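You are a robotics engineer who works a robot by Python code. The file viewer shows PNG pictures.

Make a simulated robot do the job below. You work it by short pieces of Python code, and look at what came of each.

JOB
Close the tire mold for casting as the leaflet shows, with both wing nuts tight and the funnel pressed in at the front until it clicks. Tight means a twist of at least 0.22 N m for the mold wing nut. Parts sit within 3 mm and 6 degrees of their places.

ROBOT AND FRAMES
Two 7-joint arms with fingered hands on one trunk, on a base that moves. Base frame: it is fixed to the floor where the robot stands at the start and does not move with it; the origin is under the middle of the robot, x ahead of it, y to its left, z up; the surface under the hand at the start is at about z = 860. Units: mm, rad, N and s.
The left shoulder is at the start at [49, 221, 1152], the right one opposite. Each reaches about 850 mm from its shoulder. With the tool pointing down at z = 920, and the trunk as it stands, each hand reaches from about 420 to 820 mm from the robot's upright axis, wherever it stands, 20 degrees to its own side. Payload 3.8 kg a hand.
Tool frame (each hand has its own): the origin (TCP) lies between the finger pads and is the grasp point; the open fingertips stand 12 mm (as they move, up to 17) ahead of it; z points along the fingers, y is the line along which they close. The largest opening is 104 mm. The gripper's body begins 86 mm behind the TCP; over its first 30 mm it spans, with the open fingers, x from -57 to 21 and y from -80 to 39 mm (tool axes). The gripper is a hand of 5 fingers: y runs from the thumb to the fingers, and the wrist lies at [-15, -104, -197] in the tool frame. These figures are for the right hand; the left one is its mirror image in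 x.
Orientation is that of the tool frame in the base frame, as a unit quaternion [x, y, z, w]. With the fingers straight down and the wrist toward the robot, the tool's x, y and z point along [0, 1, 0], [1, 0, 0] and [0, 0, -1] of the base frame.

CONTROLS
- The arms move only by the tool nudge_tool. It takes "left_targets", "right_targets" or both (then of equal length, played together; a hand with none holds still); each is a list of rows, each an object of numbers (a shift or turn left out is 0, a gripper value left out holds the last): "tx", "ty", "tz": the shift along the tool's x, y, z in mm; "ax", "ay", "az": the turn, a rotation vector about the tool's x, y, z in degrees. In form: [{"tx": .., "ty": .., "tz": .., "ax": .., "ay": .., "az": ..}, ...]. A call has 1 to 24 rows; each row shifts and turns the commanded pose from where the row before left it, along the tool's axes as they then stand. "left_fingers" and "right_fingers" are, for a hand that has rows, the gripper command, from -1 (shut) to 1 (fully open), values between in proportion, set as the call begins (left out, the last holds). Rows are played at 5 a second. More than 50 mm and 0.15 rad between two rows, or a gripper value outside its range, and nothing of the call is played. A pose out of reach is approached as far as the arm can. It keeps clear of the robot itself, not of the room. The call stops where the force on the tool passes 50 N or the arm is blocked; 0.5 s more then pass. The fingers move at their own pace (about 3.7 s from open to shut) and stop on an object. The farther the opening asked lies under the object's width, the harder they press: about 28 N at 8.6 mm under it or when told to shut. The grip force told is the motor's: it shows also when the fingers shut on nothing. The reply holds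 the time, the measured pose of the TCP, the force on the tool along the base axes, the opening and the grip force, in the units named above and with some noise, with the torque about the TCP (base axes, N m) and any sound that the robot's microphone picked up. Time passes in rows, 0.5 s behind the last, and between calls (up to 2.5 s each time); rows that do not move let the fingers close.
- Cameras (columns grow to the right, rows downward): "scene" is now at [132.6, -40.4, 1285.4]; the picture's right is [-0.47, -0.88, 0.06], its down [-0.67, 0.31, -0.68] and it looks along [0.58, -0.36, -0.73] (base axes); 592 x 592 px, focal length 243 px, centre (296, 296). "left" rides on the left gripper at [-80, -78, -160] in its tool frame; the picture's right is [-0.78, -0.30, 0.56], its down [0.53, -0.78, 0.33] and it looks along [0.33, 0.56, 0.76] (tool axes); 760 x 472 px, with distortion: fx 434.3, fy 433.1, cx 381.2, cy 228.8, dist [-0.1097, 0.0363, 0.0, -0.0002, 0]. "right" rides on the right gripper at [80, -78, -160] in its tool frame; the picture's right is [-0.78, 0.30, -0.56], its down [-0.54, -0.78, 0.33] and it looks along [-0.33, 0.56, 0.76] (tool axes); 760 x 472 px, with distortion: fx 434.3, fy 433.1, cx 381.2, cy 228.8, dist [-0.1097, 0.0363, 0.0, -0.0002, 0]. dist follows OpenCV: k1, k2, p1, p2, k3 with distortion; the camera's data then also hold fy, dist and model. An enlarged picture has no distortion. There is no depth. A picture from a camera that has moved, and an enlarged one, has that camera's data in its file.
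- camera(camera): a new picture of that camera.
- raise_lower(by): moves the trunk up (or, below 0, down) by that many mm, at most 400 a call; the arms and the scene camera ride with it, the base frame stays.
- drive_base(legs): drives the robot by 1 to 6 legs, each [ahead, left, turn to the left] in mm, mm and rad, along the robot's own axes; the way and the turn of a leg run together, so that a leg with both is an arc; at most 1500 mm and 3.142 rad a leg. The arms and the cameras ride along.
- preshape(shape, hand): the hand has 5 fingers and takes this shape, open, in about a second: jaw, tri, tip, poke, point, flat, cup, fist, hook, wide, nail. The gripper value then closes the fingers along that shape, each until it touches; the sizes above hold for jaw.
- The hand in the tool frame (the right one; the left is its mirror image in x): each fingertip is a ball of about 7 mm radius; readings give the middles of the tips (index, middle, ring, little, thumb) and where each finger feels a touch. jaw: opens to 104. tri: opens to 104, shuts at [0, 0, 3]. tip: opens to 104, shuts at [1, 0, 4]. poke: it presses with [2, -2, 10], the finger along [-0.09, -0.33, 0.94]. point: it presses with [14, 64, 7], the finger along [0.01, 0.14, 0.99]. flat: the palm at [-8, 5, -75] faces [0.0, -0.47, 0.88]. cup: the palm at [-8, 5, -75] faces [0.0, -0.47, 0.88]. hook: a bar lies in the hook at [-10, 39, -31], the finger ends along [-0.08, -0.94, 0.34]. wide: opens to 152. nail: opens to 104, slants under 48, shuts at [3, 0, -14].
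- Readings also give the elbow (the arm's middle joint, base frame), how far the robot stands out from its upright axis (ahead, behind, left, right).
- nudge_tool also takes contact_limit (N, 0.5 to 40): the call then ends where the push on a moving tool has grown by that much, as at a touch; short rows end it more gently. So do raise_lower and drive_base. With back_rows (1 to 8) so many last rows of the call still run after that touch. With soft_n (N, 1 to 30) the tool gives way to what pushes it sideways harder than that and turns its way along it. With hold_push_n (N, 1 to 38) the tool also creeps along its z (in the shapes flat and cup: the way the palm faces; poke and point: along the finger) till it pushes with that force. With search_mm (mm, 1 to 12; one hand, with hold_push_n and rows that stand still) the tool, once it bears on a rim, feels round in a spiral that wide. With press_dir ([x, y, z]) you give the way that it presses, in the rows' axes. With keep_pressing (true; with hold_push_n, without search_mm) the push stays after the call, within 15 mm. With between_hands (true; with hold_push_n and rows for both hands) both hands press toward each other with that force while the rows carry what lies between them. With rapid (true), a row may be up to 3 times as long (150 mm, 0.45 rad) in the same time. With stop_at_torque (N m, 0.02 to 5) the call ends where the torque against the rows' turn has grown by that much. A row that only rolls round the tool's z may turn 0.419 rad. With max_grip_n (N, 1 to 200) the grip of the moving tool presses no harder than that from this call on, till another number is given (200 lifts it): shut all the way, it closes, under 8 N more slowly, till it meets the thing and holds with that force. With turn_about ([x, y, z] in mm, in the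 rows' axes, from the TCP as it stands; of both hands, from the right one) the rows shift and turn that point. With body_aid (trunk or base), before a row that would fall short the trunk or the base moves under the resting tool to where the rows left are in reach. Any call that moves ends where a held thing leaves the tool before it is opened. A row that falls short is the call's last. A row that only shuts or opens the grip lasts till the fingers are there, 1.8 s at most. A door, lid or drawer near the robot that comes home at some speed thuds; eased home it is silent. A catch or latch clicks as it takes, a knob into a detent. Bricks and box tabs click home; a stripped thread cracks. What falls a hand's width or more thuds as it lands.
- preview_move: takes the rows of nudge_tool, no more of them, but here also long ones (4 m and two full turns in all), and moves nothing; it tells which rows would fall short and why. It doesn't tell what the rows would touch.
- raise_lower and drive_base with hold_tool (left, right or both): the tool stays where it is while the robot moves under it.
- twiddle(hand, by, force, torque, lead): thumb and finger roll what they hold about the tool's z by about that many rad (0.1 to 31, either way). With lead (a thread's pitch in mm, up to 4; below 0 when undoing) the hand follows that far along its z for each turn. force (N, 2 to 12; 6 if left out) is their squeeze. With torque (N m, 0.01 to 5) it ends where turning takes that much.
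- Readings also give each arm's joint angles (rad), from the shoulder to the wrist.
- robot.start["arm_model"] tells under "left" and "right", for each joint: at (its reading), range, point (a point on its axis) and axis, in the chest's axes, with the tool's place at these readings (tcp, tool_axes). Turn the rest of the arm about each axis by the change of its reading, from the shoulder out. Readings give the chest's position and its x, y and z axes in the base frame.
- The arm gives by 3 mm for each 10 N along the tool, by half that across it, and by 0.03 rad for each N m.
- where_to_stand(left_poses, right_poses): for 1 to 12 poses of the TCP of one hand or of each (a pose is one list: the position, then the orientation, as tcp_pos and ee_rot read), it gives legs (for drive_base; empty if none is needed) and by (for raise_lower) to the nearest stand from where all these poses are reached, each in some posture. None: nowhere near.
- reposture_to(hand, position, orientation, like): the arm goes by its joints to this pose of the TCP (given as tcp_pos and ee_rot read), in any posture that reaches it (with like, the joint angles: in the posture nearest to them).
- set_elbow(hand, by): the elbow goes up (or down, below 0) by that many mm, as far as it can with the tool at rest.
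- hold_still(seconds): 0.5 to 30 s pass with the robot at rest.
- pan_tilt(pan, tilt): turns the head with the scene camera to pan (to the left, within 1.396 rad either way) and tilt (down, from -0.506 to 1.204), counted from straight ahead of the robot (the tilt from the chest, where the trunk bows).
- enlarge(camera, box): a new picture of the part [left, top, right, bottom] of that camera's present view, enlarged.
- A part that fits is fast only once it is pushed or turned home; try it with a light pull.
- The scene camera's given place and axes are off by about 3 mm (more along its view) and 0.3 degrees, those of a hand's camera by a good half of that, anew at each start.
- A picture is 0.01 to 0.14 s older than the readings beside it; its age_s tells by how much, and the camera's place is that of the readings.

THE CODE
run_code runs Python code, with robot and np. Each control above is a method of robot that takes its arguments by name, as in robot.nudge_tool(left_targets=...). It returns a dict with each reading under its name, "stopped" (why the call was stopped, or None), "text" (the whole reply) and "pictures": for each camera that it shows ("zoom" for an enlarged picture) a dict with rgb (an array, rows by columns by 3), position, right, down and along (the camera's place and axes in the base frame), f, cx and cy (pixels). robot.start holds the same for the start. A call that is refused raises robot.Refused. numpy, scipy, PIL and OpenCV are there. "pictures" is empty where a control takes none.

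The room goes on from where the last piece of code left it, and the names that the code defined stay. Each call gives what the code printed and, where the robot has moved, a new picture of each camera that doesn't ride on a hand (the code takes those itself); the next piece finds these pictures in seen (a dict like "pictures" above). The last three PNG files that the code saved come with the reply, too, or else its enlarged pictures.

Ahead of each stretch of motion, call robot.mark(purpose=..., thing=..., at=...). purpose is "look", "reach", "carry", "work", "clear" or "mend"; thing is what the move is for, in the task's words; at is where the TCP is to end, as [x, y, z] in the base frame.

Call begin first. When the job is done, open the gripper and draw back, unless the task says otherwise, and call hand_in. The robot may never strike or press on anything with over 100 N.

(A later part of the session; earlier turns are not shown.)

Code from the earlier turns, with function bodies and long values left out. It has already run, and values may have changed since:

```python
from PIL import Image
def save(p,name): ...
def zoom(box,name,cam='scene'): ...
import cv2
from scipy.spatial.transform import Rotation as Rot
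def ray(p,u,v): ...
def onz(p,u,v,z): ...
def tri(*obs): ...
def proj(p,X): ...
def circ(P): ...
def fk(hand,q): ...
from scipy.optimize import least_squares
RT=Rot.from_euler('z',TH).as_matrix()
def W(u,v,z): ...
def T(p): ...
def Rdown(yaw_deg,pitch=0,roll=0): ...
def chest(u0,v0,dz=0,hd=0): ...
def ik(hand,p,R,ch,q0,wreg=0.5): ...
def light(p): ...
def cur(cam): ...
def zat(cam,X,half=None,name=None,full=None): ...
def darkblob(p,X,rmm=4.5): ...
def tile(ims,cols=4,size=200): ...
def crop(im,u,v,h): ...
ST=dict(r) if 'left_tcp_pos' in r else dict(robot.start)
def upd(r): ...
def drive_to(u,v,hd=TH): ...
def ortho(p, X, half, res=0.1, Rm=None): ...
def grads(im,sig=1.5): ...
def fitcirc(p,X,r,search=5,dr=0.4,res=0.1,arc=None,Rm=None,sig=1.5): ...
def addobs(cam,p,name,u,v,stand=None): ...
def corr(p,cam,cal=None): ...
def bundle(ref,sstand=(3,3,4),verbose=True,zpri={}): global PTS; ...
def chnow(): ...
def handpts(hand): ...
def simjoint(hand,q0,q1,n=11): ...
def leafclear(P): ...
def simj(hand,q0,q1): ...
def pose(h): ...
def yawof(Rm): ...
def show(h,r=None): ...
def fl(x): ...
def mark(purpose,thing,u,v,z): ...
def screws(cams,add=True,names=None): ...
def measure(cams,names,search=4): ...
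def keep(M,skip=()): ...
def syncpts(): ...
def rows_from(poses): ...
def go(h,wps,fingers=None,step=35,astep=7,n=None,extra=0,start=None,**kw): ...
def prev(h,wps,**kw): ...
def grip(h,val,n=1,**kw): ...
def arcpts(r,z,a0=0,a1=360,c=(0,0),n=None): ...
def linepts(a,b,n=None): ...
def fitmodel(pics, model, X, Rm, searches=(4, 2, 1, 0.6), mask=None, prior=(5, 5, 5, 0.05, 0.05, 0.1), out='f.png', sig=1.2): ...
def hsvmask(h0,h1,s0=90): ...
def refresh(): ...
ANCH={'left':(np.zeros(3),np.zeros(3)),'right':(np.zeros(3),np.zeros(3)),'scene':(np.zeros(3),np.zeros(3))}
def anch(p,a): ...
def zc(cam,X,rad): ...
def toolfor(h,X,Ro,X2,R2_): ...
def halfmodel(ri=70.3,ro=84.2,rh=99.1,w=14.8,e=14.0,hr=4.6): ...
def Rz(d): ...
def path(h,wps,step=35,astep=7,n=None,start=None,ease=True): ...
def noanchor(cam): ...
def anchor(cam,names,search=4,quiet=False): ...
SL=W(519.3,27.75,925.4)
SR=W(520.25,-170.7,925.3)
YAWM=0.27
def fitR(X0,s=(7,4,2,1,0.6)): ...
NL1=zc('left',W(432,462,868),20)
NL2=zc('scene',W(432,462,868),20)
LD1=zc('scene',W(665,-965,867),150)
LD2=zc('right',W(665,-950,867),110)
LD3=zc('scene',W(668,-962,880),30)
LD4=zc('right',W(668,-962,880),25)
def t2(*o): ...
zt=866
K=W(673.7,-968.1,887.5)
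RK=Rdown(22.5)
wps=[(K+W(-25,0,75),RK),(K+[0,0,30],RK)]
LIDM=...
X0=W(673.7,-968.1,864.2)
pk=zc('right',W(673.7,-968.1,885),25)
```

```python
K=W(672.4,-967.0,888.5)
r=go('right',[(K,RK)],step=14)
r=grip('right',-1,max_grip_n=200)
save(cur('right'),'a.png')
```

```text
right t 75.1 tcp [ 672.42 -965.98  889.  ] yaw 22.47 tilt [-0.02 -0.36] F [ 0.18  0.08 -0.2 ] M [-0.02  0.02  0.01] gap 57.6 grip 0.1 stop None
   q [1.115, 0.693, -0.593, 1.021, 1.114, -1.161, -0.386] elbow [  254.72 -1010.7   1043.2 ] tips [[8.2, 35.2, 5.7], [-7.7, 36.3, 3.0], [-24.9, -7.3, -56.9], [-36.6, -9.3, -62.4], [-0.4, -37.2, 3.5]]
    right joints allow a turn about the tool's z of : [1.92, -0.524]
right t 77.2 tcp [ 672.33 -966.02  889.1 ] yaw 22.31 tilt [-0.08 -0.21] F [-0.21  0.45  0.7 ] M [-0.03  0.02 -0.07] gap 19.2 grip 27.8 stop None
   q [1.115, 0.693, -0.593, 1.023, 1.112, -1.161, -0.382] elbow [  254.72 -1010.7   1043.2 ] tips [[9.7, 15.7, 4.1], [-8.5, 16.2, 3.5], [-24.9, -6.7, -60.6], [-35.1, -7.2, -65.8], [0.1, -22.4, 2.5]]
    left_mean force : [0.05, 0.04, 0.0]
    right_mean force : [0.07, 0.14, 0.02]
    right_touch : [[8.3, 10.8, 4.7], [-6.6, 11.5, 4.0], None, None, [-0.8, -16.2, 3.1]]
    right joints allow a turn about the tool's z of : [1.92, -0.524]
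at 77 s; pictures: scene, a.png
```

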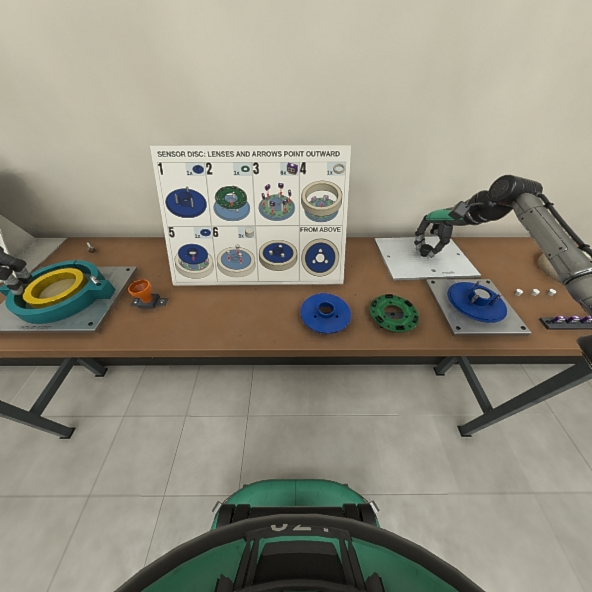

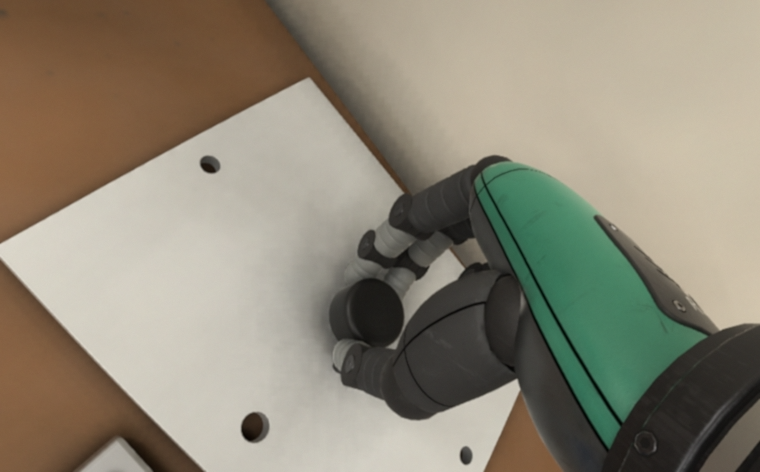

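```python
mark('carry','mold lid',520,-71.5,932)
p0,R0_=pose('right')
r=go('right',[(p0+W(-1,0,20),RK),(p0+W(-8,0,50),RK)],step=12)
save(cur('right'),'a.png')
X0=pose('right')[0]+W(-2,0,-23)
Xl,Rl=fitmodel([zc('right',X0+W(-10,30,0),110),zc('scene',X0,150)],LIDM,X0,Rz(2.5),searches=(8,4,2,1,0.6))
```

```text
right t 79.5 tcp [ 663.3  -967.24  938.9 ] yaw 22.95 tilt [0.34 0.24] F [-0.58  0.06 -3.2 ] M [-0.01  0.02 -0.05] gap 17.6 grip 28.0 stop None
   q [1.154, 0.737, -0.567, 1.112, 1.127, -1.258, -0.339] elbow [  251.96 -1020.91  1055.  ] tips [[9.5, 14.6, 4.9], [-11.4, 17.4, 2.9], [-24.9, -4.1, -65.4], [-37.4, -4.6, -71.3], [-1.8, -20.7, 3.6]]
    right_touch : [[6.8, 12.1, 4.8], [-8.9, 12.9, 3.6], None, None, [-2.6, -16.6, 3.3]]
    right joints allow a turn about the tool's z of : [2.094, -0.524]
 inliers 64 of 252; inliers 188 of 252;
 pos [ 665.06 -969.59  914.76] yaw 2.30 tilt [0.23 2.02]
at 80 s; pictures: scene, a.png, f.png
```

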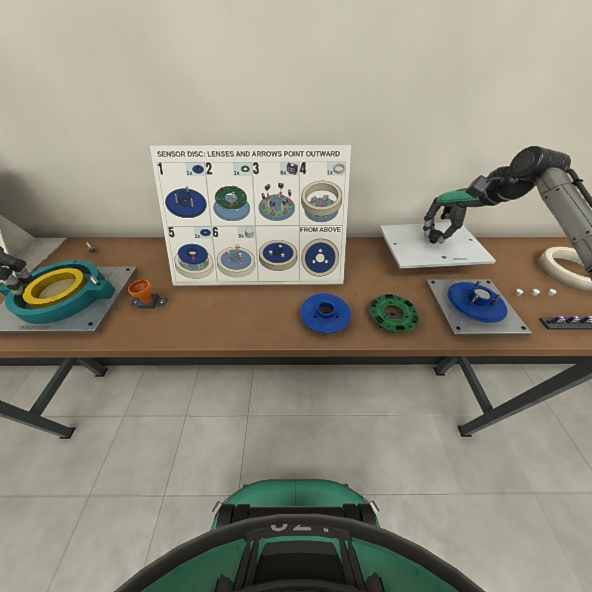

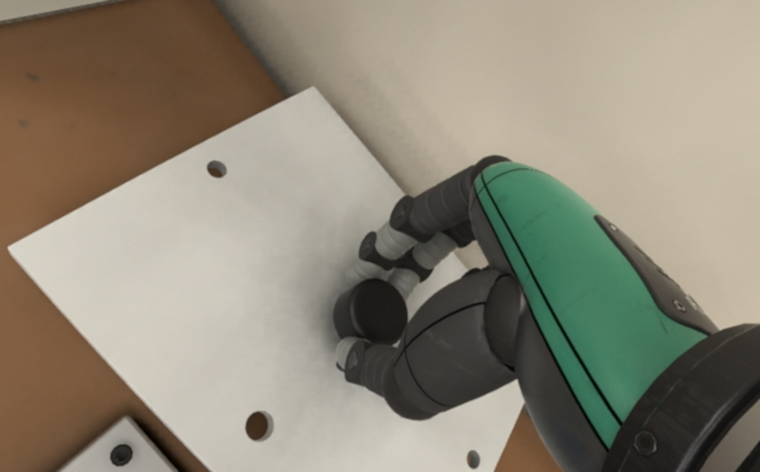

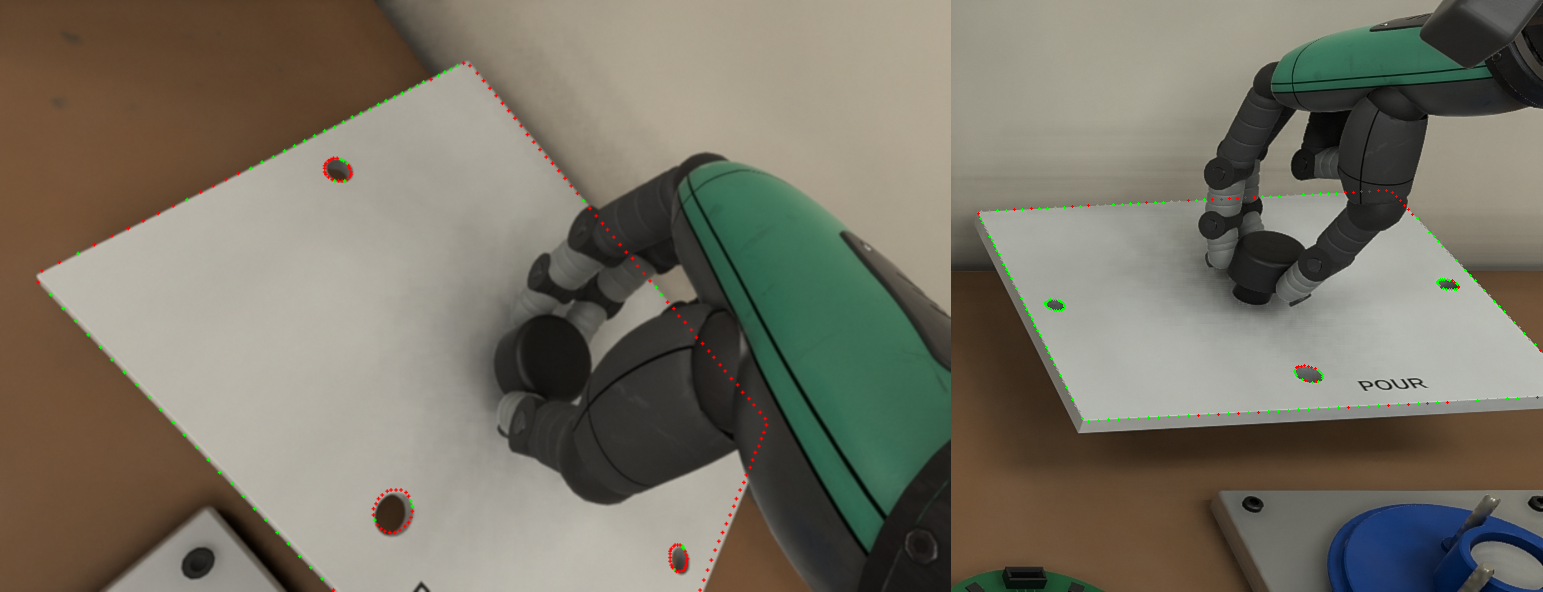

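```python
r=go('right',[(W(610,-955,995),Rdown(22)),(W(485,-880,1000),Rdown(21))],step=25)
print(ST['right_touch'])
r=drive_to(15,-80);show('right',r);print(ST['robot x, y, heading'],T(ST['chest position']))
STAND=3
save(cur('right'),'a.png')
screws(['scene'],add=False);M=measure(['scene'],['sL','sR','nutF'],search=6)
```

```text
right t 82.2 tcp [ 486.47 -878.66  998.9 ] yaw 20.69 tilt [ 0.11 -0.04] F [-0.1  -0.49 -2.9 ] M [-0.01 -0.    0.  ] gap 17.2 grip 27.9 stop None
   q [0.787, 1.19, -0.398, 2.096, 1.239, -1.351, 0.312] elbow [  138.67 -1102.72  1076.9 ] tips [[6.9, 15.1, 4.9], [-9.8, 17.3, 3.0], [-24.9, -4.1, -65.4], [-37.4, -4.6, -71.3], [-1.8, -20.7, 3.6]]
    right_touch : [[6.6, 11.7, 5.5], [-8.0, 12.9, 4.2], None, None, [-1.9, -17.6, 2.8]]
    right joints allow a turn about the tool's z of : [2.793, -3.142]
[[6.6, 11.7, 5.5], [-8.0, 12.9, 4.2], None, None, [-1.9, -17.6, 2.8]]
leg [17.014948119824936, 531.9423028307783, -0.0015869837465880554]
right t 86.3 tcp [ 502.45 -345.68  998.8 ] yaw 20.60 tilt [0. 0.] F [ 0.34 -0.5  -3.1 ] M [ 0.06 -0.01  0.02] gap 16.7 grip 27.7 stop None
   q [0.787, 1.19, -0.398, 2.094, 1.241, -1.353, 0.311] elbow [ 157.4  -569.24 1074.5 ] tips [[9.6, 11.6, 3.8], [-7.9, 18.0, 3.9], [-24.9, -4.1, -65.4], [-37.4, -4.6, -71.3], [-4.4, -20.4, 1.6]]
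    right_touch : [[6.3, 8.8, 4.5], [-6.7, 13.8, 4.5], None, None, [-4.7, -15.6, 3.2]]
[-18.4, -80.2, -0.435] [  24.11  -80.2  1157.  ]
scene BL [604.89  39.05 869.91] d [ 0.02 -0.02]
scene BR [ 605.55 -181.62  869.85] d [-0.05 -0.13]
scene FR [ 434.97 -182.12  870.04] d [-0.1  -0.19]
scene FL [433.86  38.26 870.7 ] d [-0.04 -0.17]
scene sL [519.06  27.58 925.54] r 2.95 sc 2.55 d [ 0.05 -0.2 ]
scene sR [ 519.92 -170.75  925.19] r 2.95 sc 2.93 d [-0.25 -0.05]
scene nutF [698.99 -31.1  867.21] r 8.45 sc 3.01 d [-0.25 -0.08]
at 86 s; pictures: scene, a.png, s2.png, s.png
```

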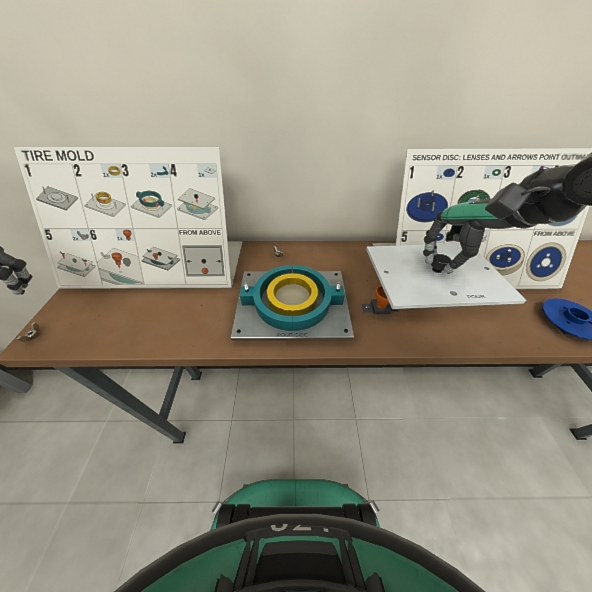

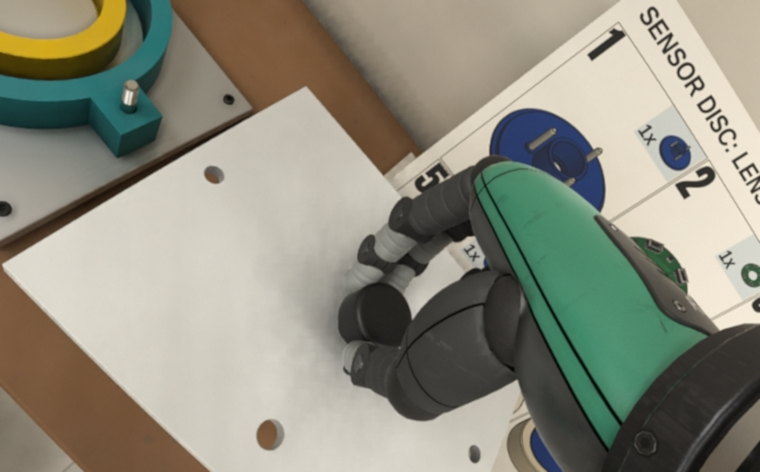

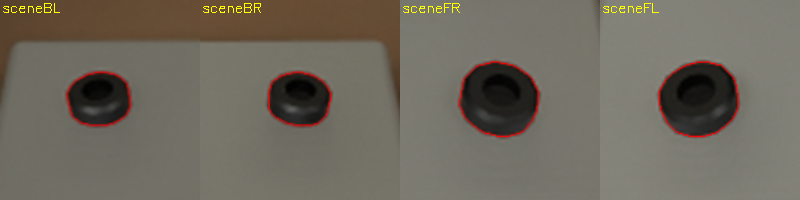

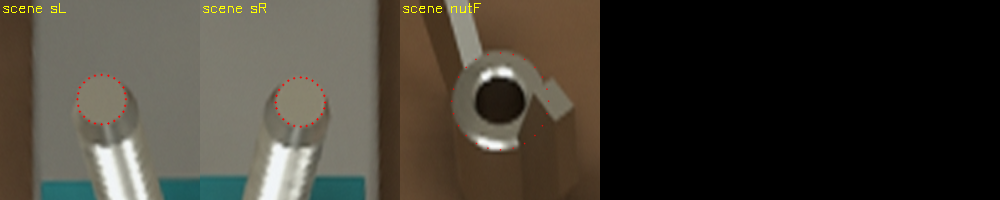

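```python
anchor('scene',['BL','FR','FL','sL','sR'],quiet=True);anchor('right',['BR','sR'],quiet=True)
LIDM=np.vstack([arcpts(4.65,0,c=(0,99.2),n=24),arcpts(4.65,0,c=(0,-99.2),n=24),arcpts(5.9,0,c=(-63.4,0),n=24),linepts((-88,-114,0),(-88,114,0),50),linepts((88,-114,0),(88,114,0),50),linepts((-88,114.1,0),(88,114.1,0),40),linepts((-88,-114.1,0),(88,-114.1,0),40)])
X0=pose('right')[0]+W(-1,-3,-24)
Xl,Rl=fitmodel([zc('right',X0+W(-10,30,0),110),zc('scene',X0,150)],LIDM,X0,Rz(2.5),searches=(8,4,2,1,0.6))
CM=(SL+SR)/2
w=toolfor('right',Xl,Rl,np.array([CM[0],CM[1],941.]),Rz(YAWM));print(T(w[0]),yawof(w[1]),np.degrees(T(w[1][:,2])))
```

```text
anchor scene ['BL', 'FR', 'FL', 'sL', 'sR'] [0.04 0.7  0.01] [-1.06 -0.08 -0.39] res [ 0.05  0.01 -0.08  0.01 -0.03 -0.01 -0.03  0.06  0.07 -0.07]
anchor right ['BR', 'sR'] [-0.14 -0.13 -0.02] [-0.45  0.78 -0.67] res [-0.    0.03  0.   -0.03]
 inliers 75 of 252; inliers 44 of 252;
 pos [ 503.15 -350.34  973.37] yaw 2.28 tilt [0.68 1.85]
[518.91 -67.61 966.56] 18.561129308068836 [  0.75   1.83 -57.26]
at 86 s; pictures: f.png
```

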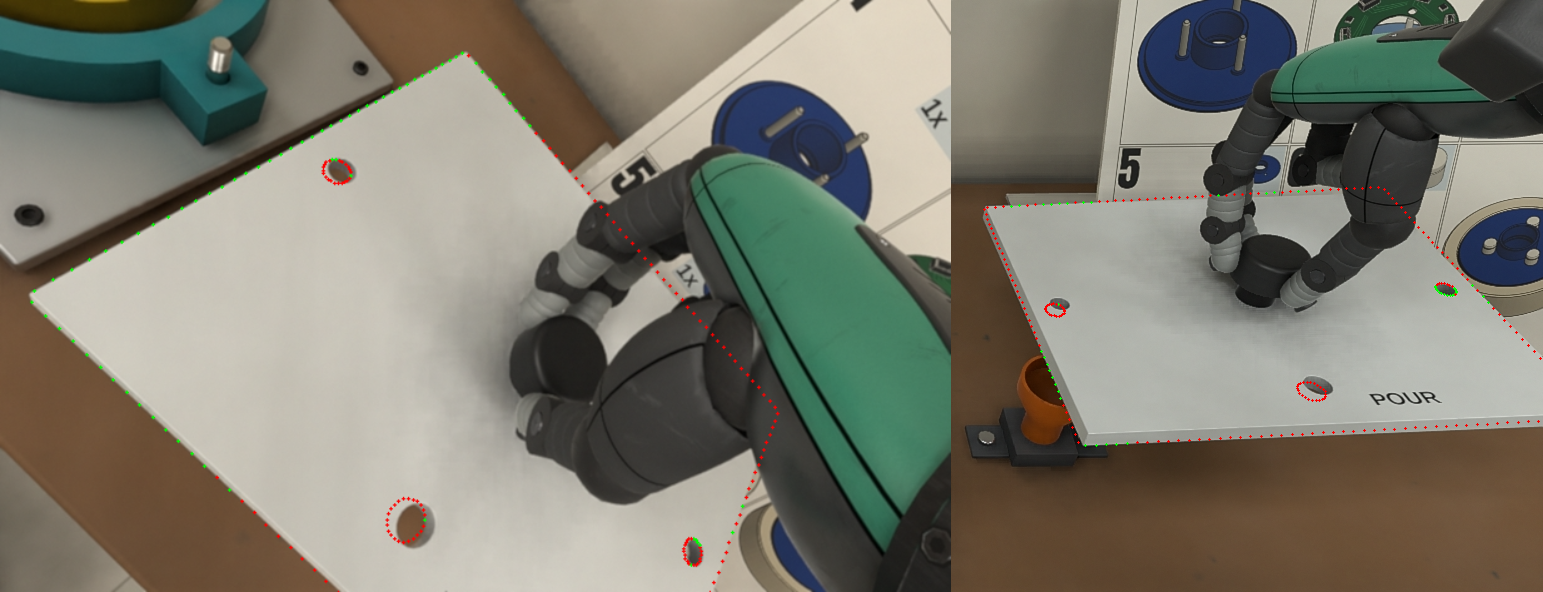

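```python
HOLES={'L':((0,99.2,0),4.65),'R':((0,-99.2,0),4.65),'P':((-63.4,0,0),5.9)}
def fitlid(X,Ro,cams=('right','scene'),search=7,skip=()):
    obs=[];out=[]
    for cam in cams:
        for n,(o,rr_) in HOLES.items():
            if (cam,n) in skip: continue
            Xo=X+Ro@np.array(o)
            try: p=zc(cam,Xo,14)
            except Exception: continue
            Xc,rr,sc,v=fitcirc(p,Xo,rr_,search=search,dr=0.2,Rm=Ro)
            v=cv2.resize(v,(200,200));cv2.putText(v,cam+n+' %.1f'%sc,(2,12),0,0.45,(255,0,0),1);out.append(v)
            if sc>2.5: obs.append((p,np.array(o),proj(p,Xc)[0]))
    def P_(x): return X+x[:3],Rot.from_rotvec(x[3:]*0.01).as_matrix()@Ro
    def f(x):
        Xc,Rc=P_(x);return np.r_[np.concatenate([(proj(p,Xc+Rc@o)[0]-uv)*((Xc+Rc@o-p['position'])@p['along'])/p['f'] for p,o,uv in obs]),x*0.005]
    s=least_squares(f,np.zeros(6),loss='soft_l1',f_scale=0.4);Xc,Rc=P_(s.x);Rt=RT.T@Rc
    print('lid',T(Xc),'yaw %.2f'%np.degrees(np.arctan2(Rt[1,0],Rt[0,0])),'tilt',np.degrees(Rt[:2,2]),'res',s.fun[:-6])
    print('  mouths L',T(Xc+Rc@[0,99.2,-8]-SL),'R',T(Xc+Rc@[0,-99.2,-8]-SR))
    Image.fromarray(tile(out,6,200)).save('s.png');return Xc,Rc
Xl,Rl=fitlid(Xl,Rl)
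w=toolfor('right',Xl,Rl,np.array([CM[0],CM[1],941.]),Rz(YAWM));print(T(w[0]),yawof(w[1]),np.degrees(T(w[1][:,2])))
wps=[(w[0]+W(-4,-60,26),w[1]),w];rp=prev('right',wps)
```

```text
lid [ 503.63 -351.86  974.78] yaw 2.65 tilt [2.47 0.45] res [ 0.06 -0.14 -0.09 -0.09 -0.14 -0.42  0.24  0.19  0.09 -0.02  0.19  0.04]
  mouths L [ -20.62 -280.58   40.8 ] R [ -12.35 -280.31   42.07]
[517.81 -65.41 965.  ] 18.229340779206918 [  2.49   0.35 -57.24]
every row is in reach
right fingertips at the last pose, as now bent (base frame): [[455.0, -271.0, 962.0], [459.0, -288.0, 962.0], [432.0, -302.0, 1031.0], [430.0, -313.0, 1036.0], [420.0, -281.0, 962.0]]
at 86 s; pictures: scene, s.png
```

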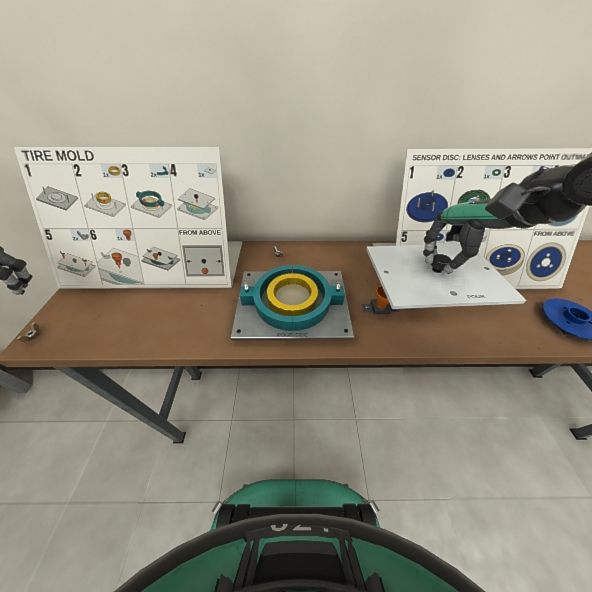

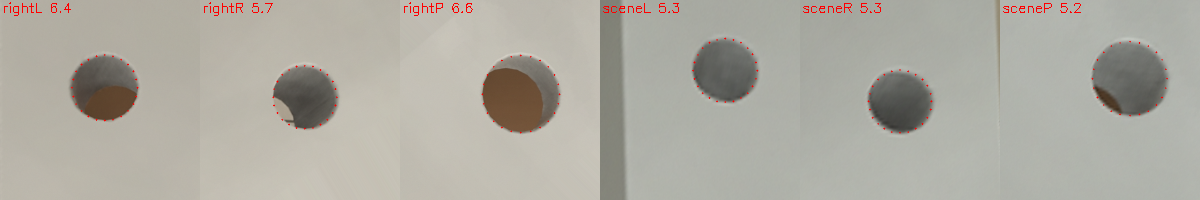

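```python
r=go('right',wps,step=22);print(ST['right_touch'])
anchor('scene',['FR','FL','h1','h2']);noanchor('right')
save(cur('right'),'a.png')
Xl,Rl=fitlid(np.array([CM[0],CM[1],941.]),Rz(YAWM))
```

```text
right t 89.6 tcp [517.91 -64.76 965.3 ] yaw 18.26 tilt [2.5  0.29] F [ 0.31 -0.19 -3.3 ] M [ 0.03 -0.01  0.02] gap 16.2 grip 28.0 stop None
   q [1.124, 0.38, -0.96, 1.946, 0.593, -1.627, 0.801] elbow [ 307.23 -388.01 1015.5 ] tips [[10.5, 13.1, 3.6], [-8.3, 16.9, 4.1], [-24.9, -4.1, -65.4], [-37.4, -4.6, -71.3], [1.0, -21.4, 3.8]]
    right_touch : [[7.6, 10.1, 4.5], [-7.4, 12.8, 4.2], None, None, [0.3, -17.4, 3.2]]
    right joints allow a turn about the tool's z of : [2.269, -3.491]
[[7.6, 10.1, 4.5], [-7.4, 12.8, 4.2], None, None, [0.3, -17.4, 3.2]]
anchor scene ['FR', 'FL', 'h1', 'h2'] [-0.17 -0.1  -0.06] [ 0.17 -0.46  0.55] res [-0.01  0.03 -0.01  0.02  0.12 -0.17 -0.1   0.1 ]
Traceback (most recent call last):
  File "code58", line 4, in <module>
    Xl,Rl=fitlid(np.array([CM[0],CM[1],941.]),Rz(YAWM))
          ~~~~~~^^^^^^^^^^^^^^^^^^^^^^^^^^^^^^^^^^^^^^^
  File "code57", line 16, in fitlid
    s=least_squares(f,np.zeros(6),loss='soft_l1',f_scale=0.4);Xc,Rc=P_(s.x);Rt=RT.T@Rc
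  File "code57", line 15, in f
    Xc,Rc=P_(x);return np.r_[np.concatenate([(proj(p,Xc+Rc@o)[0]-uv)*((Xc+Rc@o-p['position'])@p['along'])/p['f'] for p,o,uv in obs]),x*0.005]
                             ~~~~~~~~~~~~~~^^^^^^^^^^^^^^^^^^^^^^^^^^^^^^^^^^^^^^^^^^^^^^^^^^^^^^^^^^^^^^^^^^^^^^^^^^^^^^^^^^^^^^^^^
ValueError: need at least one array to concatenate
at 90 s; pictures: scene, s_scene.png, a.png
```

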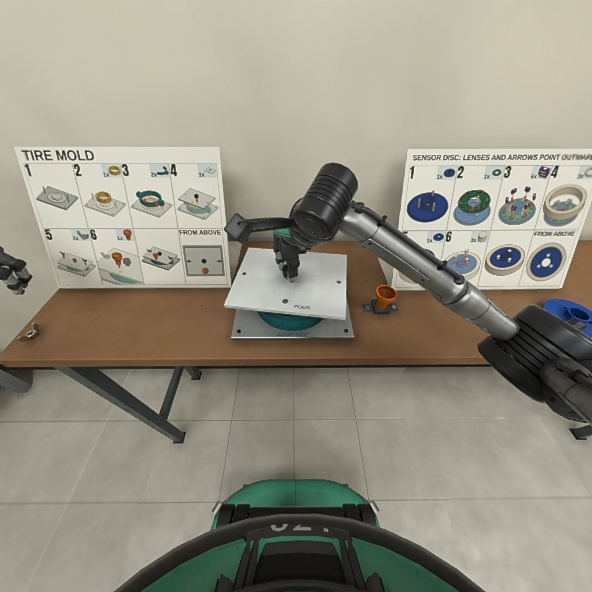

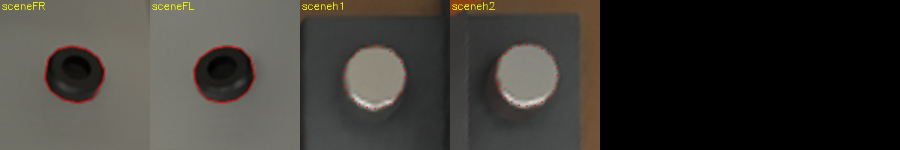

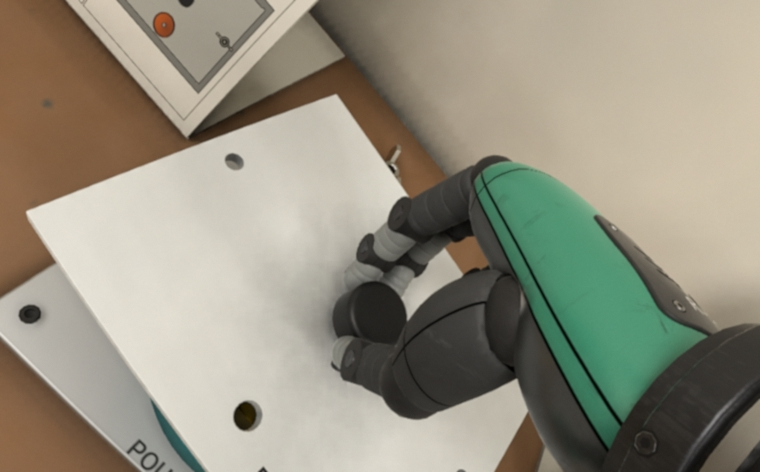

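```python
anchor('scene',['FR','FL'],quiet=True);anchor('right',['FL'],quiet=True)
fs=anch(corr(cur('scene'),'scene'),ANCH['scene']);fr=anch(corr(cur('right'),'right'),ANCH['right'])
a,_=tri((fs,244,269),(fr,234,161));b,_=tri((fs,286,301),(fr,247,415));print(T(a),T(b),T(onz(fs,334,274,940)))
Xl,Rl=fitlid(W(517.5,-66,941),Rz(-6),search=9,skip=[('right','R')])
Xl,Rl=fitlid(Xl,Rl,search=3,skip=[('right','R')])
zoom([215,220,365,345],'a.png');
```

```text
anchor scene ['FR', 'FL'] [0.01 0.09 0.02] [-0.05 -0.03  0.3 ] res [-0. -0. -0.  0.]
anchor right ['FL'] [-0.48  0.8   0.11] [0.56 0.32 0.11] res [-0.01 -0.  ]
[513.59  23.8  969.9 ] [456.68 -58.48 938.51] [ 531.3  -158.94  940.  ]
lid [519.06 -67.46 940.63] yaw -8.58 tilt [-1.58  1.36] res [-0.19  0.08 -0.11 -0.18  0.01 -0.13  0.15  0.02  0.1  -0.05]
  mouths L [14.83  2.67  5.31] R [-15.83   4.99   9.26]
lid [519.04 -67.48 940.67] yaw -8.59 tilt [-1.6   1.38] res [-0.2   0.07 -0.11 -0.18  0.02 -0.13  0.16  0.02  0.1  -0.05]
  mouths L [14.84  2.64  5.33] R [-15.86   4.97   9.32]
at 90 s; pictures: s.png, a.png
```

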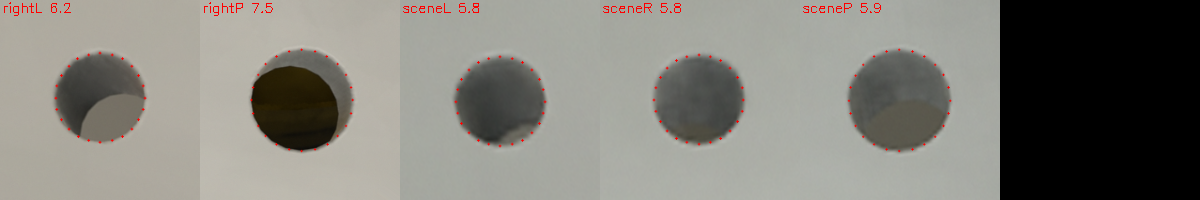

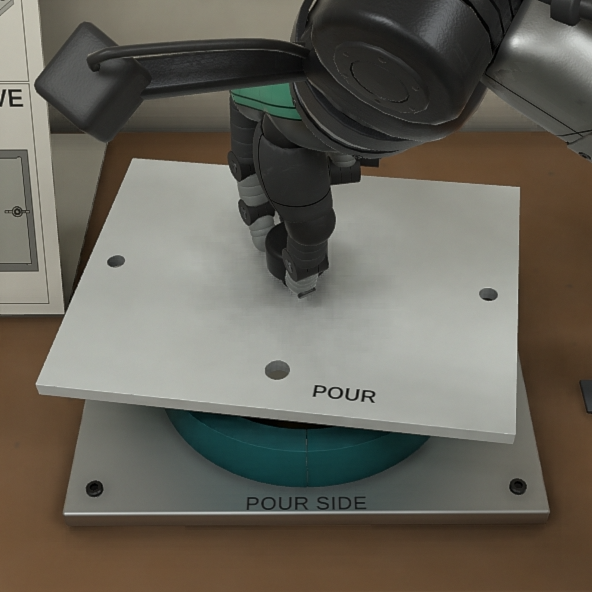

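```python
w=toolfor('right',Xl,Rl,np.array([CM[0],CM[1],939.]),Rz(YAWM))
r=go('right',[w],step=3,astep=1.5);print(ST['right_touch'])
def lidnow(z,yaw=YAWM,search=9,skip=[('right','R')]):
    anchor('scene',['FR','FL'],quiet=True);anchor('right',['FL'],quiet=True)
    X,Ro=fitlid(np.array([CM[0],CM[1],z]),Rz(yaw),search=search,skip=skip)
    return fitlid(X,Ro,search=3,skip=skip)
zoom([215,220,365,345],'a.png')
Xl,Rl=lidnow(939)
```

```text
right t 91.7 tcp [517.64 -71.06 963.9 ] yaw 27.24 tilt [0.74 1.81] F [ 0.29  0.57 -3.2 ] M [ 0.    0.01 -0.03] gap 16.2 grip 28.2 stop None
   q [1.114, 0.443, -0.923, 1.941, 0.733, -1.52, 0.648] elbow [ 302.71 -404.88 1013.7 ] tips [[10.5, 13.1, 3.6], [-8.3, 16.9, 4.1], [-24.9, -4.1, -65.4], [-37.4, -4.6, -71.3], [1.0, -21.4, 3.8]]
    right_touch : [[7.3, 10.3, 4.2], [-6.6, 13.7, 3.8], None, None, [-0.5, -17.1, 2.6]]
    right joints allow a turn about the tool's z of : [2.618, -3.316]
[[7.3, 10.3, 4.2], [-6.6, 13.7, 3.8], None, None, [-0.5, -17.1, 2.6]]
anchor scene ['FR', 'FL'] [-0.04  0.1   0.09] [ 0.05 -0.02  0.18] res [ 0. -0. -0.  0.]
anchor right ['FL'] [-0.38  0.57  0.13] [0.43 0.25 0.12] res [-0. -0.]
lid [518.65 -73.02 939.01] yaw 0.46 tilt [-0.17 -0.1 ] res [-0.34 -0.17  0.04 -0.35  0.12 -0.02  0.36  0.05  0.1   0.03]
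  mouths L [-1.42 -1.56  5.78] R [-0.79 -1.5   5.54]
lid [518.7  -73.02 938.96] yaw 0.46 tilt [-0.19 -0.1 ] res [-0.34 -0.19  0.03 -0.35  0.14 -0.01  0.34  0.05  0.1   0.03]
  mouths L [-1.38 -1.55  5.73] R [-0.72 -1.5   5.48]
at 92 s; pictures: scene, a.png, s.png
```

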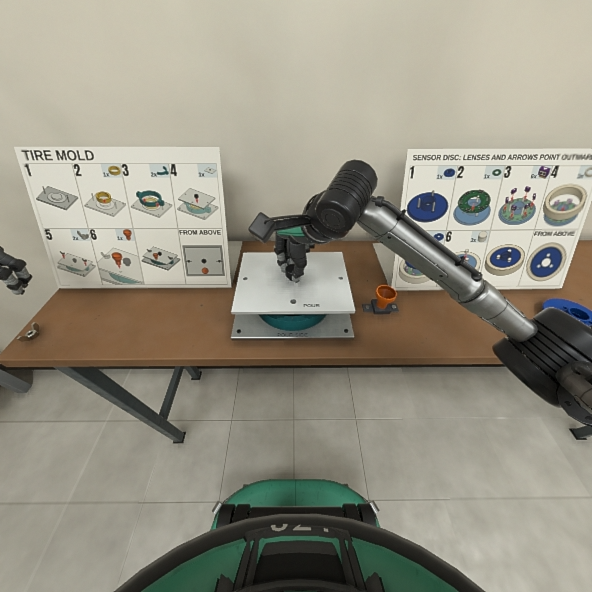

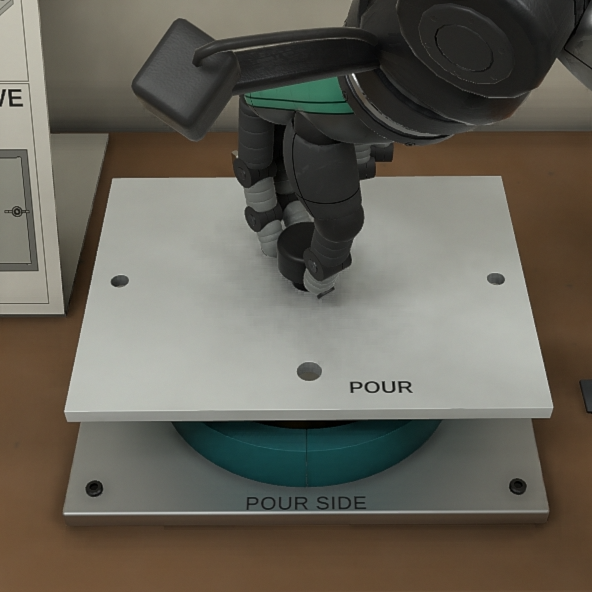

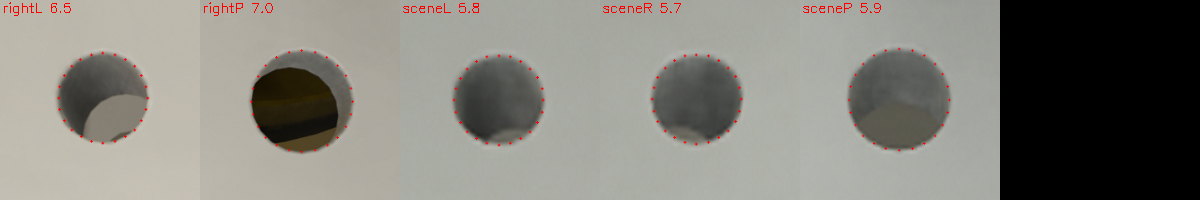

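```python
w=toolfor('right',Xl,Rl,Xl+W(0.9,1.3,-4),Rot.from_euler('z',-0.1,degrees=True).as_matrix()@Rl)
r=go('right',[w],step=2,astep=1.5)
Xl,Rl=lidnow(935,search=4)
```

```text
right t 92.7 tcp [520.48 -70.07 959.7 ] yaw 27.15 tilt [0.7 1.7] F [-0.18 -0.08 -3.3 ] M [ 0.05 -0.01  0.01] gap 16.2 grip 27.4 stop None
   q [1.108, 0.44, -0.929, 1.932, 0.726, -1.511, 0.646] elbow [ 299.99 -406.15 1012.1 ] tips [[10.5, 13.1, 3.6], [-8.3, 16.9, 4.1], [-24.9, -4.1, -65.4], [-37.4, -4.6, -71.3], [1.0, -21.4, 3.8]]
    right_touch : [[7.4, 11.0, 4.6], [-6.8, 13.5, 3.8], None, None, [-0.2, -16.7, 2.9]]
    right joints allow a turn about the tool's z of : [2.618, -3.316]
anchor scene ['FR', 'FL'] [-0.04  0.06  0.06] [-0.02 -0.01  0.2 ] res [ 0. -0. -0.  0.]
anchor right ['FL'] [-0.46  0.37  0.07] [0.27 0.31 0.12] res [-0. -0.]
lid [520.36 -71.72 935.18] yaw 0.38 tilt [-0.16  0.17] res [ 0.09 -0.34  0.27  0.08 -0.07  0.27  0.18  0.03 -0.13  0.11]
  mouths L [ 0.43 -0.3   1.49] R [ 0.78 -0.24  2.17]
lid [520.39 -71.72 935.16] yaw 0.38 tilt [-0.16  0.16] res [ 0.09 -0.36  0.27  0.09 -0.05  0.27  0.17  0.03 -0.14  0.11]
  mouths L [ 0.45 -0.29  1.48] R [ 0.82 -0.24  2.14]
at 93 s; pictures: scene, s.png
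```

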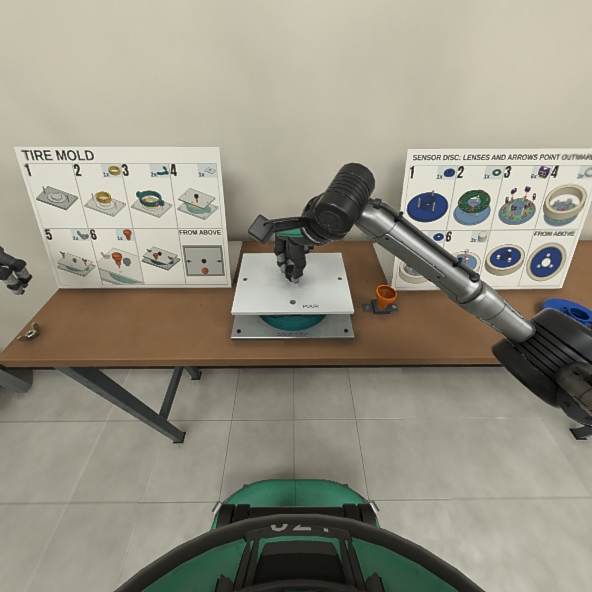

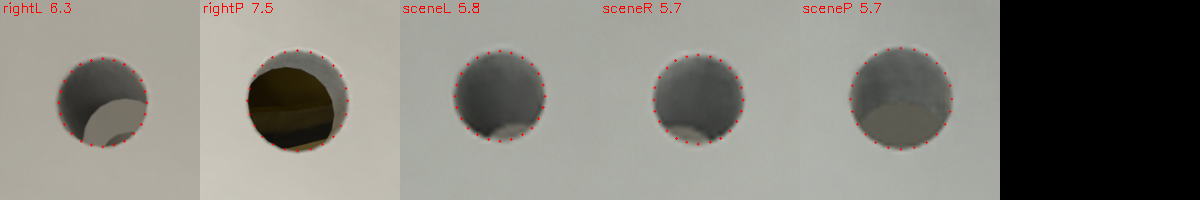

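```python
p0,R0_=pose('right')
poses=[(p0,R0_)]+[(p0+W(-0.2,0.1,-z),R0_) for z in (1.5,3,4.5,6,8,11,14,17,20,23,25,27,29)]
r=upd(robot.nudge_tool(right_targets=rows_from(poses),contact_limit=6));show('right',r)
zoom([215,230,365,355],'a.png');save(cur('right'),'b.png')
```

```text
right t 95.5 tcp [519.71 -70.54 940.2 ] yaw 27.31 tilt [0.78 1.91] F [-0.36 -0.17 -2.6 ] M [-0.    0.03  0.  ] gap 16.6 grip 28.1 stop stopped in row 11 (right hand): the force on the tool changed by as much as was asked; the commanded pose now lies on the row's line, as far along as the tool got
   q [1.073, 0.449, -0.946, 1.93, 0.696, -1.478, 0.646] elbow [ 293.06 -404.51 1002.4 ] tips [[9.3, 12.7, 4.7], [-9.9, 17.2, 4.1], [-24.9, -4.1, -65.4], [-37.4, -4.6, -71.3], [0.1, -21.2, 3.1]]
    right_touch : [[7.3, 10.6, 4.2], [-8.6, 12.5, 3.5], None, None, [-1.1, -16.7, 3.3]]
    right joints allow a turn about the tool's z of : [2.443, -3.316]
    stopped in row 11 (right hand) : the force on the tool changed by as much as was asked; the commanded pose now lies on the row's line, as far along as the tool got
at 95 s; pictures: scene, a.png, b.png
```

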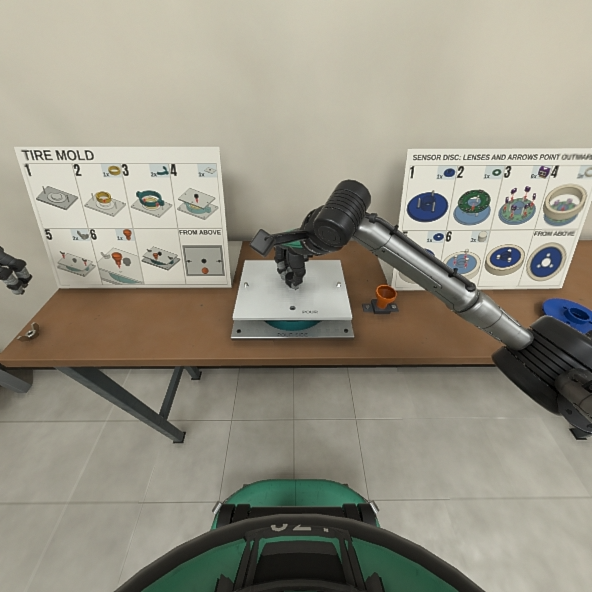

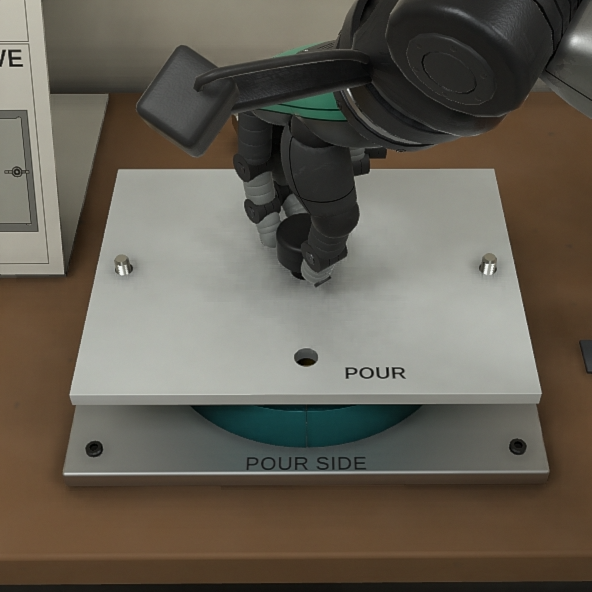

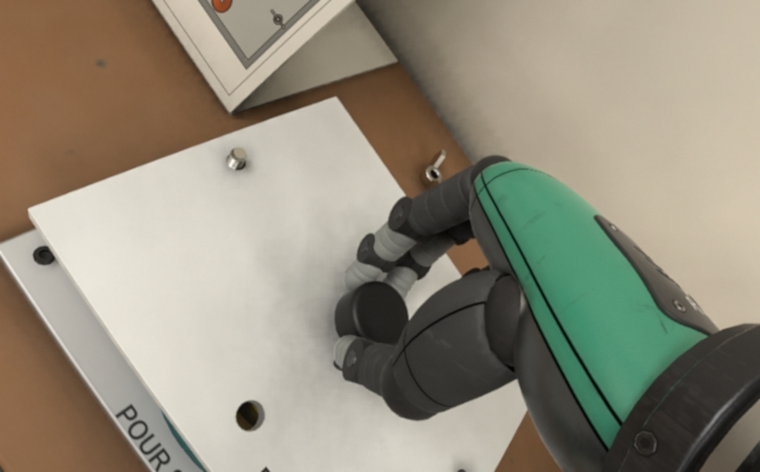

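```python
p0,R0_=pose('right')
poses=[(p0,R0_)]+[(p0+W(0,0,-z),R0_) for z in (1.5,3,4.5,6,7.5,9,10)]
r=upd(robot.nudge_tool(right_targets=rows_from(poses),contact_limit=8));show('right',r)
zoom([215,230,365,355],'a.png')
anchor('scene',['FR','FL'],quiet=True);anchor('right',['FL'],quiet=True)
X0=np.array([CM[0],CM[1],pose('right')[0][2]-24.5])
Xl,Rl=fitmodel([zc('right',X0+W(-10,30,0),110),zc('scene',X0,135)],LIDM[48:],X0,Rz(YAWM),searches=(2,1,0.6))
```

```text
right t 97.0 tcp [518.79 -69.98 933.9 ] yaw 27.07 tilt [1.   1.84] F [-1.65 -1.2   0.9 ] M [ 0.02 -0.01 -0.02] gap 16.6 grip 27.7 stop None
   q [1.058, 0.454, -0.953, 1.932, 0.681, -1.461, 0.648] elbow [ 290.61 -408.52  998.7 ] tips [[9.3, 12.7, 4.7], [-9.3, 17.3, 3.2], [-24.9, -4.1, -65.4], [-37.4, -4.6, -71.3], [0.1, -21.2, 3.1]]
    right_touch : [[7.3, 9.9, 4.1], [-7.8, 13.5, 3.8], None, None, [-1.1, -17.2, 2.5]]
    right joints allow a turn about the tool's z of : [2.443, -3.316]
anchor scene ['FR', 'FL'] [-0.05  0.1   0.07] [ 0.06 -0.    0.17] res [ 0. -0. -0.  0.]
anchor right ['FL'] [0.2  0.39 0.15] [ 0.27 -0.14 -0.02] res [-0. -0.]
 inliers 79 of 204; inliers 129 of 204;
 pos [520.14 -71.97 909.57] yaw 0.18 tilt [0.49 0.04]
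at 97 s; pictures: scene, a.png, f.png
```

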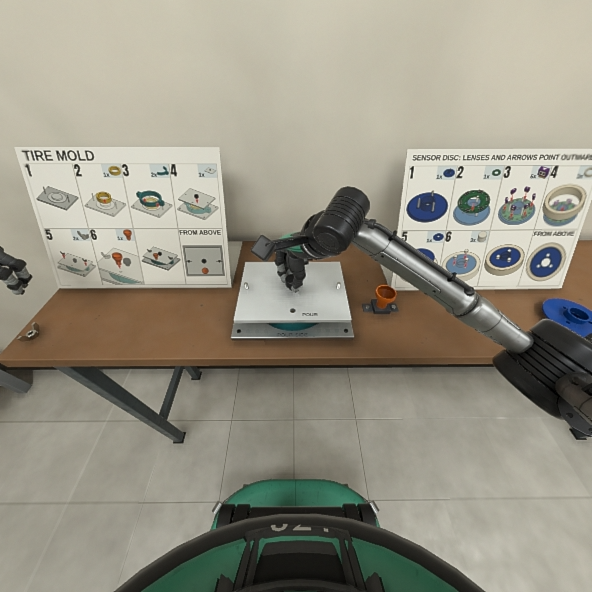

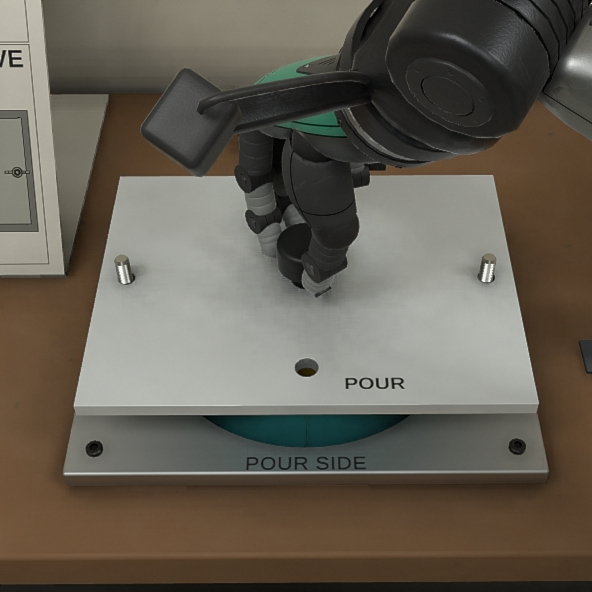

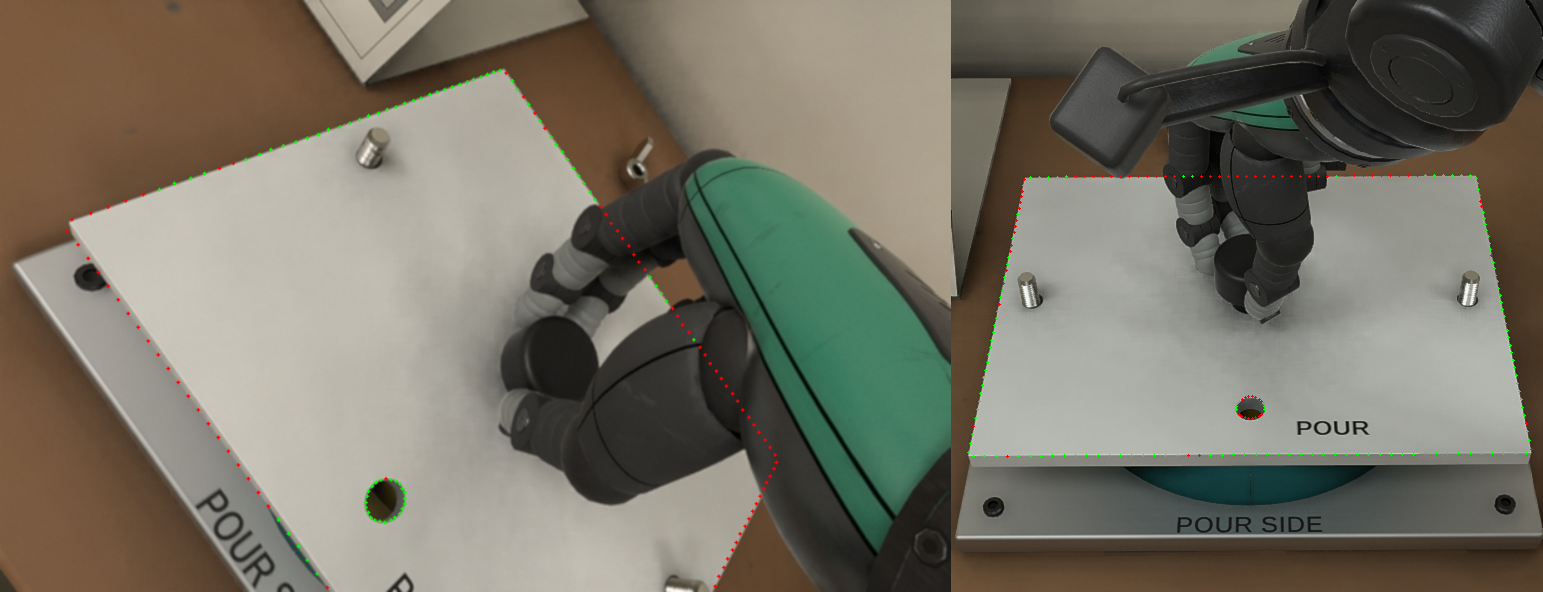

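```python
mark('clear','mold lid',470,-300,1010)
r=grip('right',0.0)
p0,R0_=pose('right')
r=go('right',[(p0+[0,0,45],Rdown(28)),(W(470,-300,1010),Rdown(55))],step=35)
save(cur('right'),'a.png')
print('hub',t2((NL1,375,230),(NL2,294,302)))
for a,b in [((162,211),(352,171)),((165,252),(331,169)),((214,209),(323,199)),((216,249),(302,196)),((471,195),(182,335)),((474,239),(161,334)),((530,192),(150,367)),((534,235),(129,366)),((560,201),(184,401))]:
    print(t2((NL1,*a),(NL2,*b)))
print('hub bottom',circ([T(onz(NL2,u,v,859)) for u,v in [(399,316),(385,345),(350,368),(310,376)]]),circ([T(onz(NL1,u,v,859)) for u,v in [(470,190),(483,262),(455,305),(410,321)]]))
print('hub top',circ([T(onz(NL1,u,v,868)) for u,v in [(375,148),(372,314),(310,190),(445,275),(440,180)]]))
```

```text
right t 99.6 tcp [518.83 -70.07 935.2 ] yaw 27.31 tilt [0.85 1.77] F [-0.45 -0.21 -0.8 ] M [ 0.01 -0.    0.  ] gap 52.0 grip 0.0 stop None
   q [1.061, 0.452, -0.951, 1.93, 0.684, -1.464, 0.646] elbow [ 289.78 -404.82 1001.5 ] tips [[9.5, 32.7, 5.0], [-8.1, 33.9, 3.7], [-25.1, -6.4, -57.4], [-36.8, -8.2, -62.7], [-0.3, -34.9, 3.5]]
    left_mean force : [-0.07, 0.06, 0.12]
    right_mean force : [-0.03, -0.03, -0.41]
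    right joints allow a turn about the tool's z of : [2.443, -3.316]
right t 102.1 tcp [ 470.68 -299.57 1006.1 ] yaw 54.49 tilt [-0.33  0.15] F [-0.33 -0.48  0.  ] M [-0.01 -0.    0.01] gap 52.4 grip 0.1 stop None
   q [0.813, 1.077, -0.367, 2.044, 1.545, -1.44, -0.244] elbow [ 176.79 -553.3  1056.1 ] tips [[9.5, 32.7, 5.0], [-8.1, 33.9, 3.7], [-25.2, -7.5, -54.8], [-35.3, -8.7, -62.3], [-0.3, -34.9, 3.5]]
    right joints allow a turn about the tool's z of : [3.316, -2.793]
hub (array([431.58, 461.86, 869.58]), [0.36, 0.36])
(array([450.95, 457.61, 880.21]), [0.23, 0.23])
(array([451.5 , 461.74, 880.  ]), [0.2, 0.2])
(array([445.02, 458.35, 880.2 ]), [0.21, 0.21])
(array([445.61, 462.33, 880.19]), [0.17, 0.17])
(array([417.33, 461.41, 880.44]), [0.16, 0.16])
(array([417.97, 465.54, 880.01]), [0.3, 0.3])
(array([411.32, 462.1 , 880.36]), [0.26, 0.26])
(array([411.87, 466.1 , 880.  ]), [0.37, 0.37])
(array([410.56, 462.49, 872.17]), [0.61, 0.61])
hub bottom (array([430.77, 460.9 ]), np.float64(7.431109640418262), np.float64(0.007654918349737629)) (array([432.49, 461.41]), np.float64(8.90613494706777), np.float64(0.039039135399609376))
hub top (array([432.16, 461.58]), np.float64(8.494737102655117), np.float64(0.13456419596942673))
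at 102 s; pictures: scene, a.png
```

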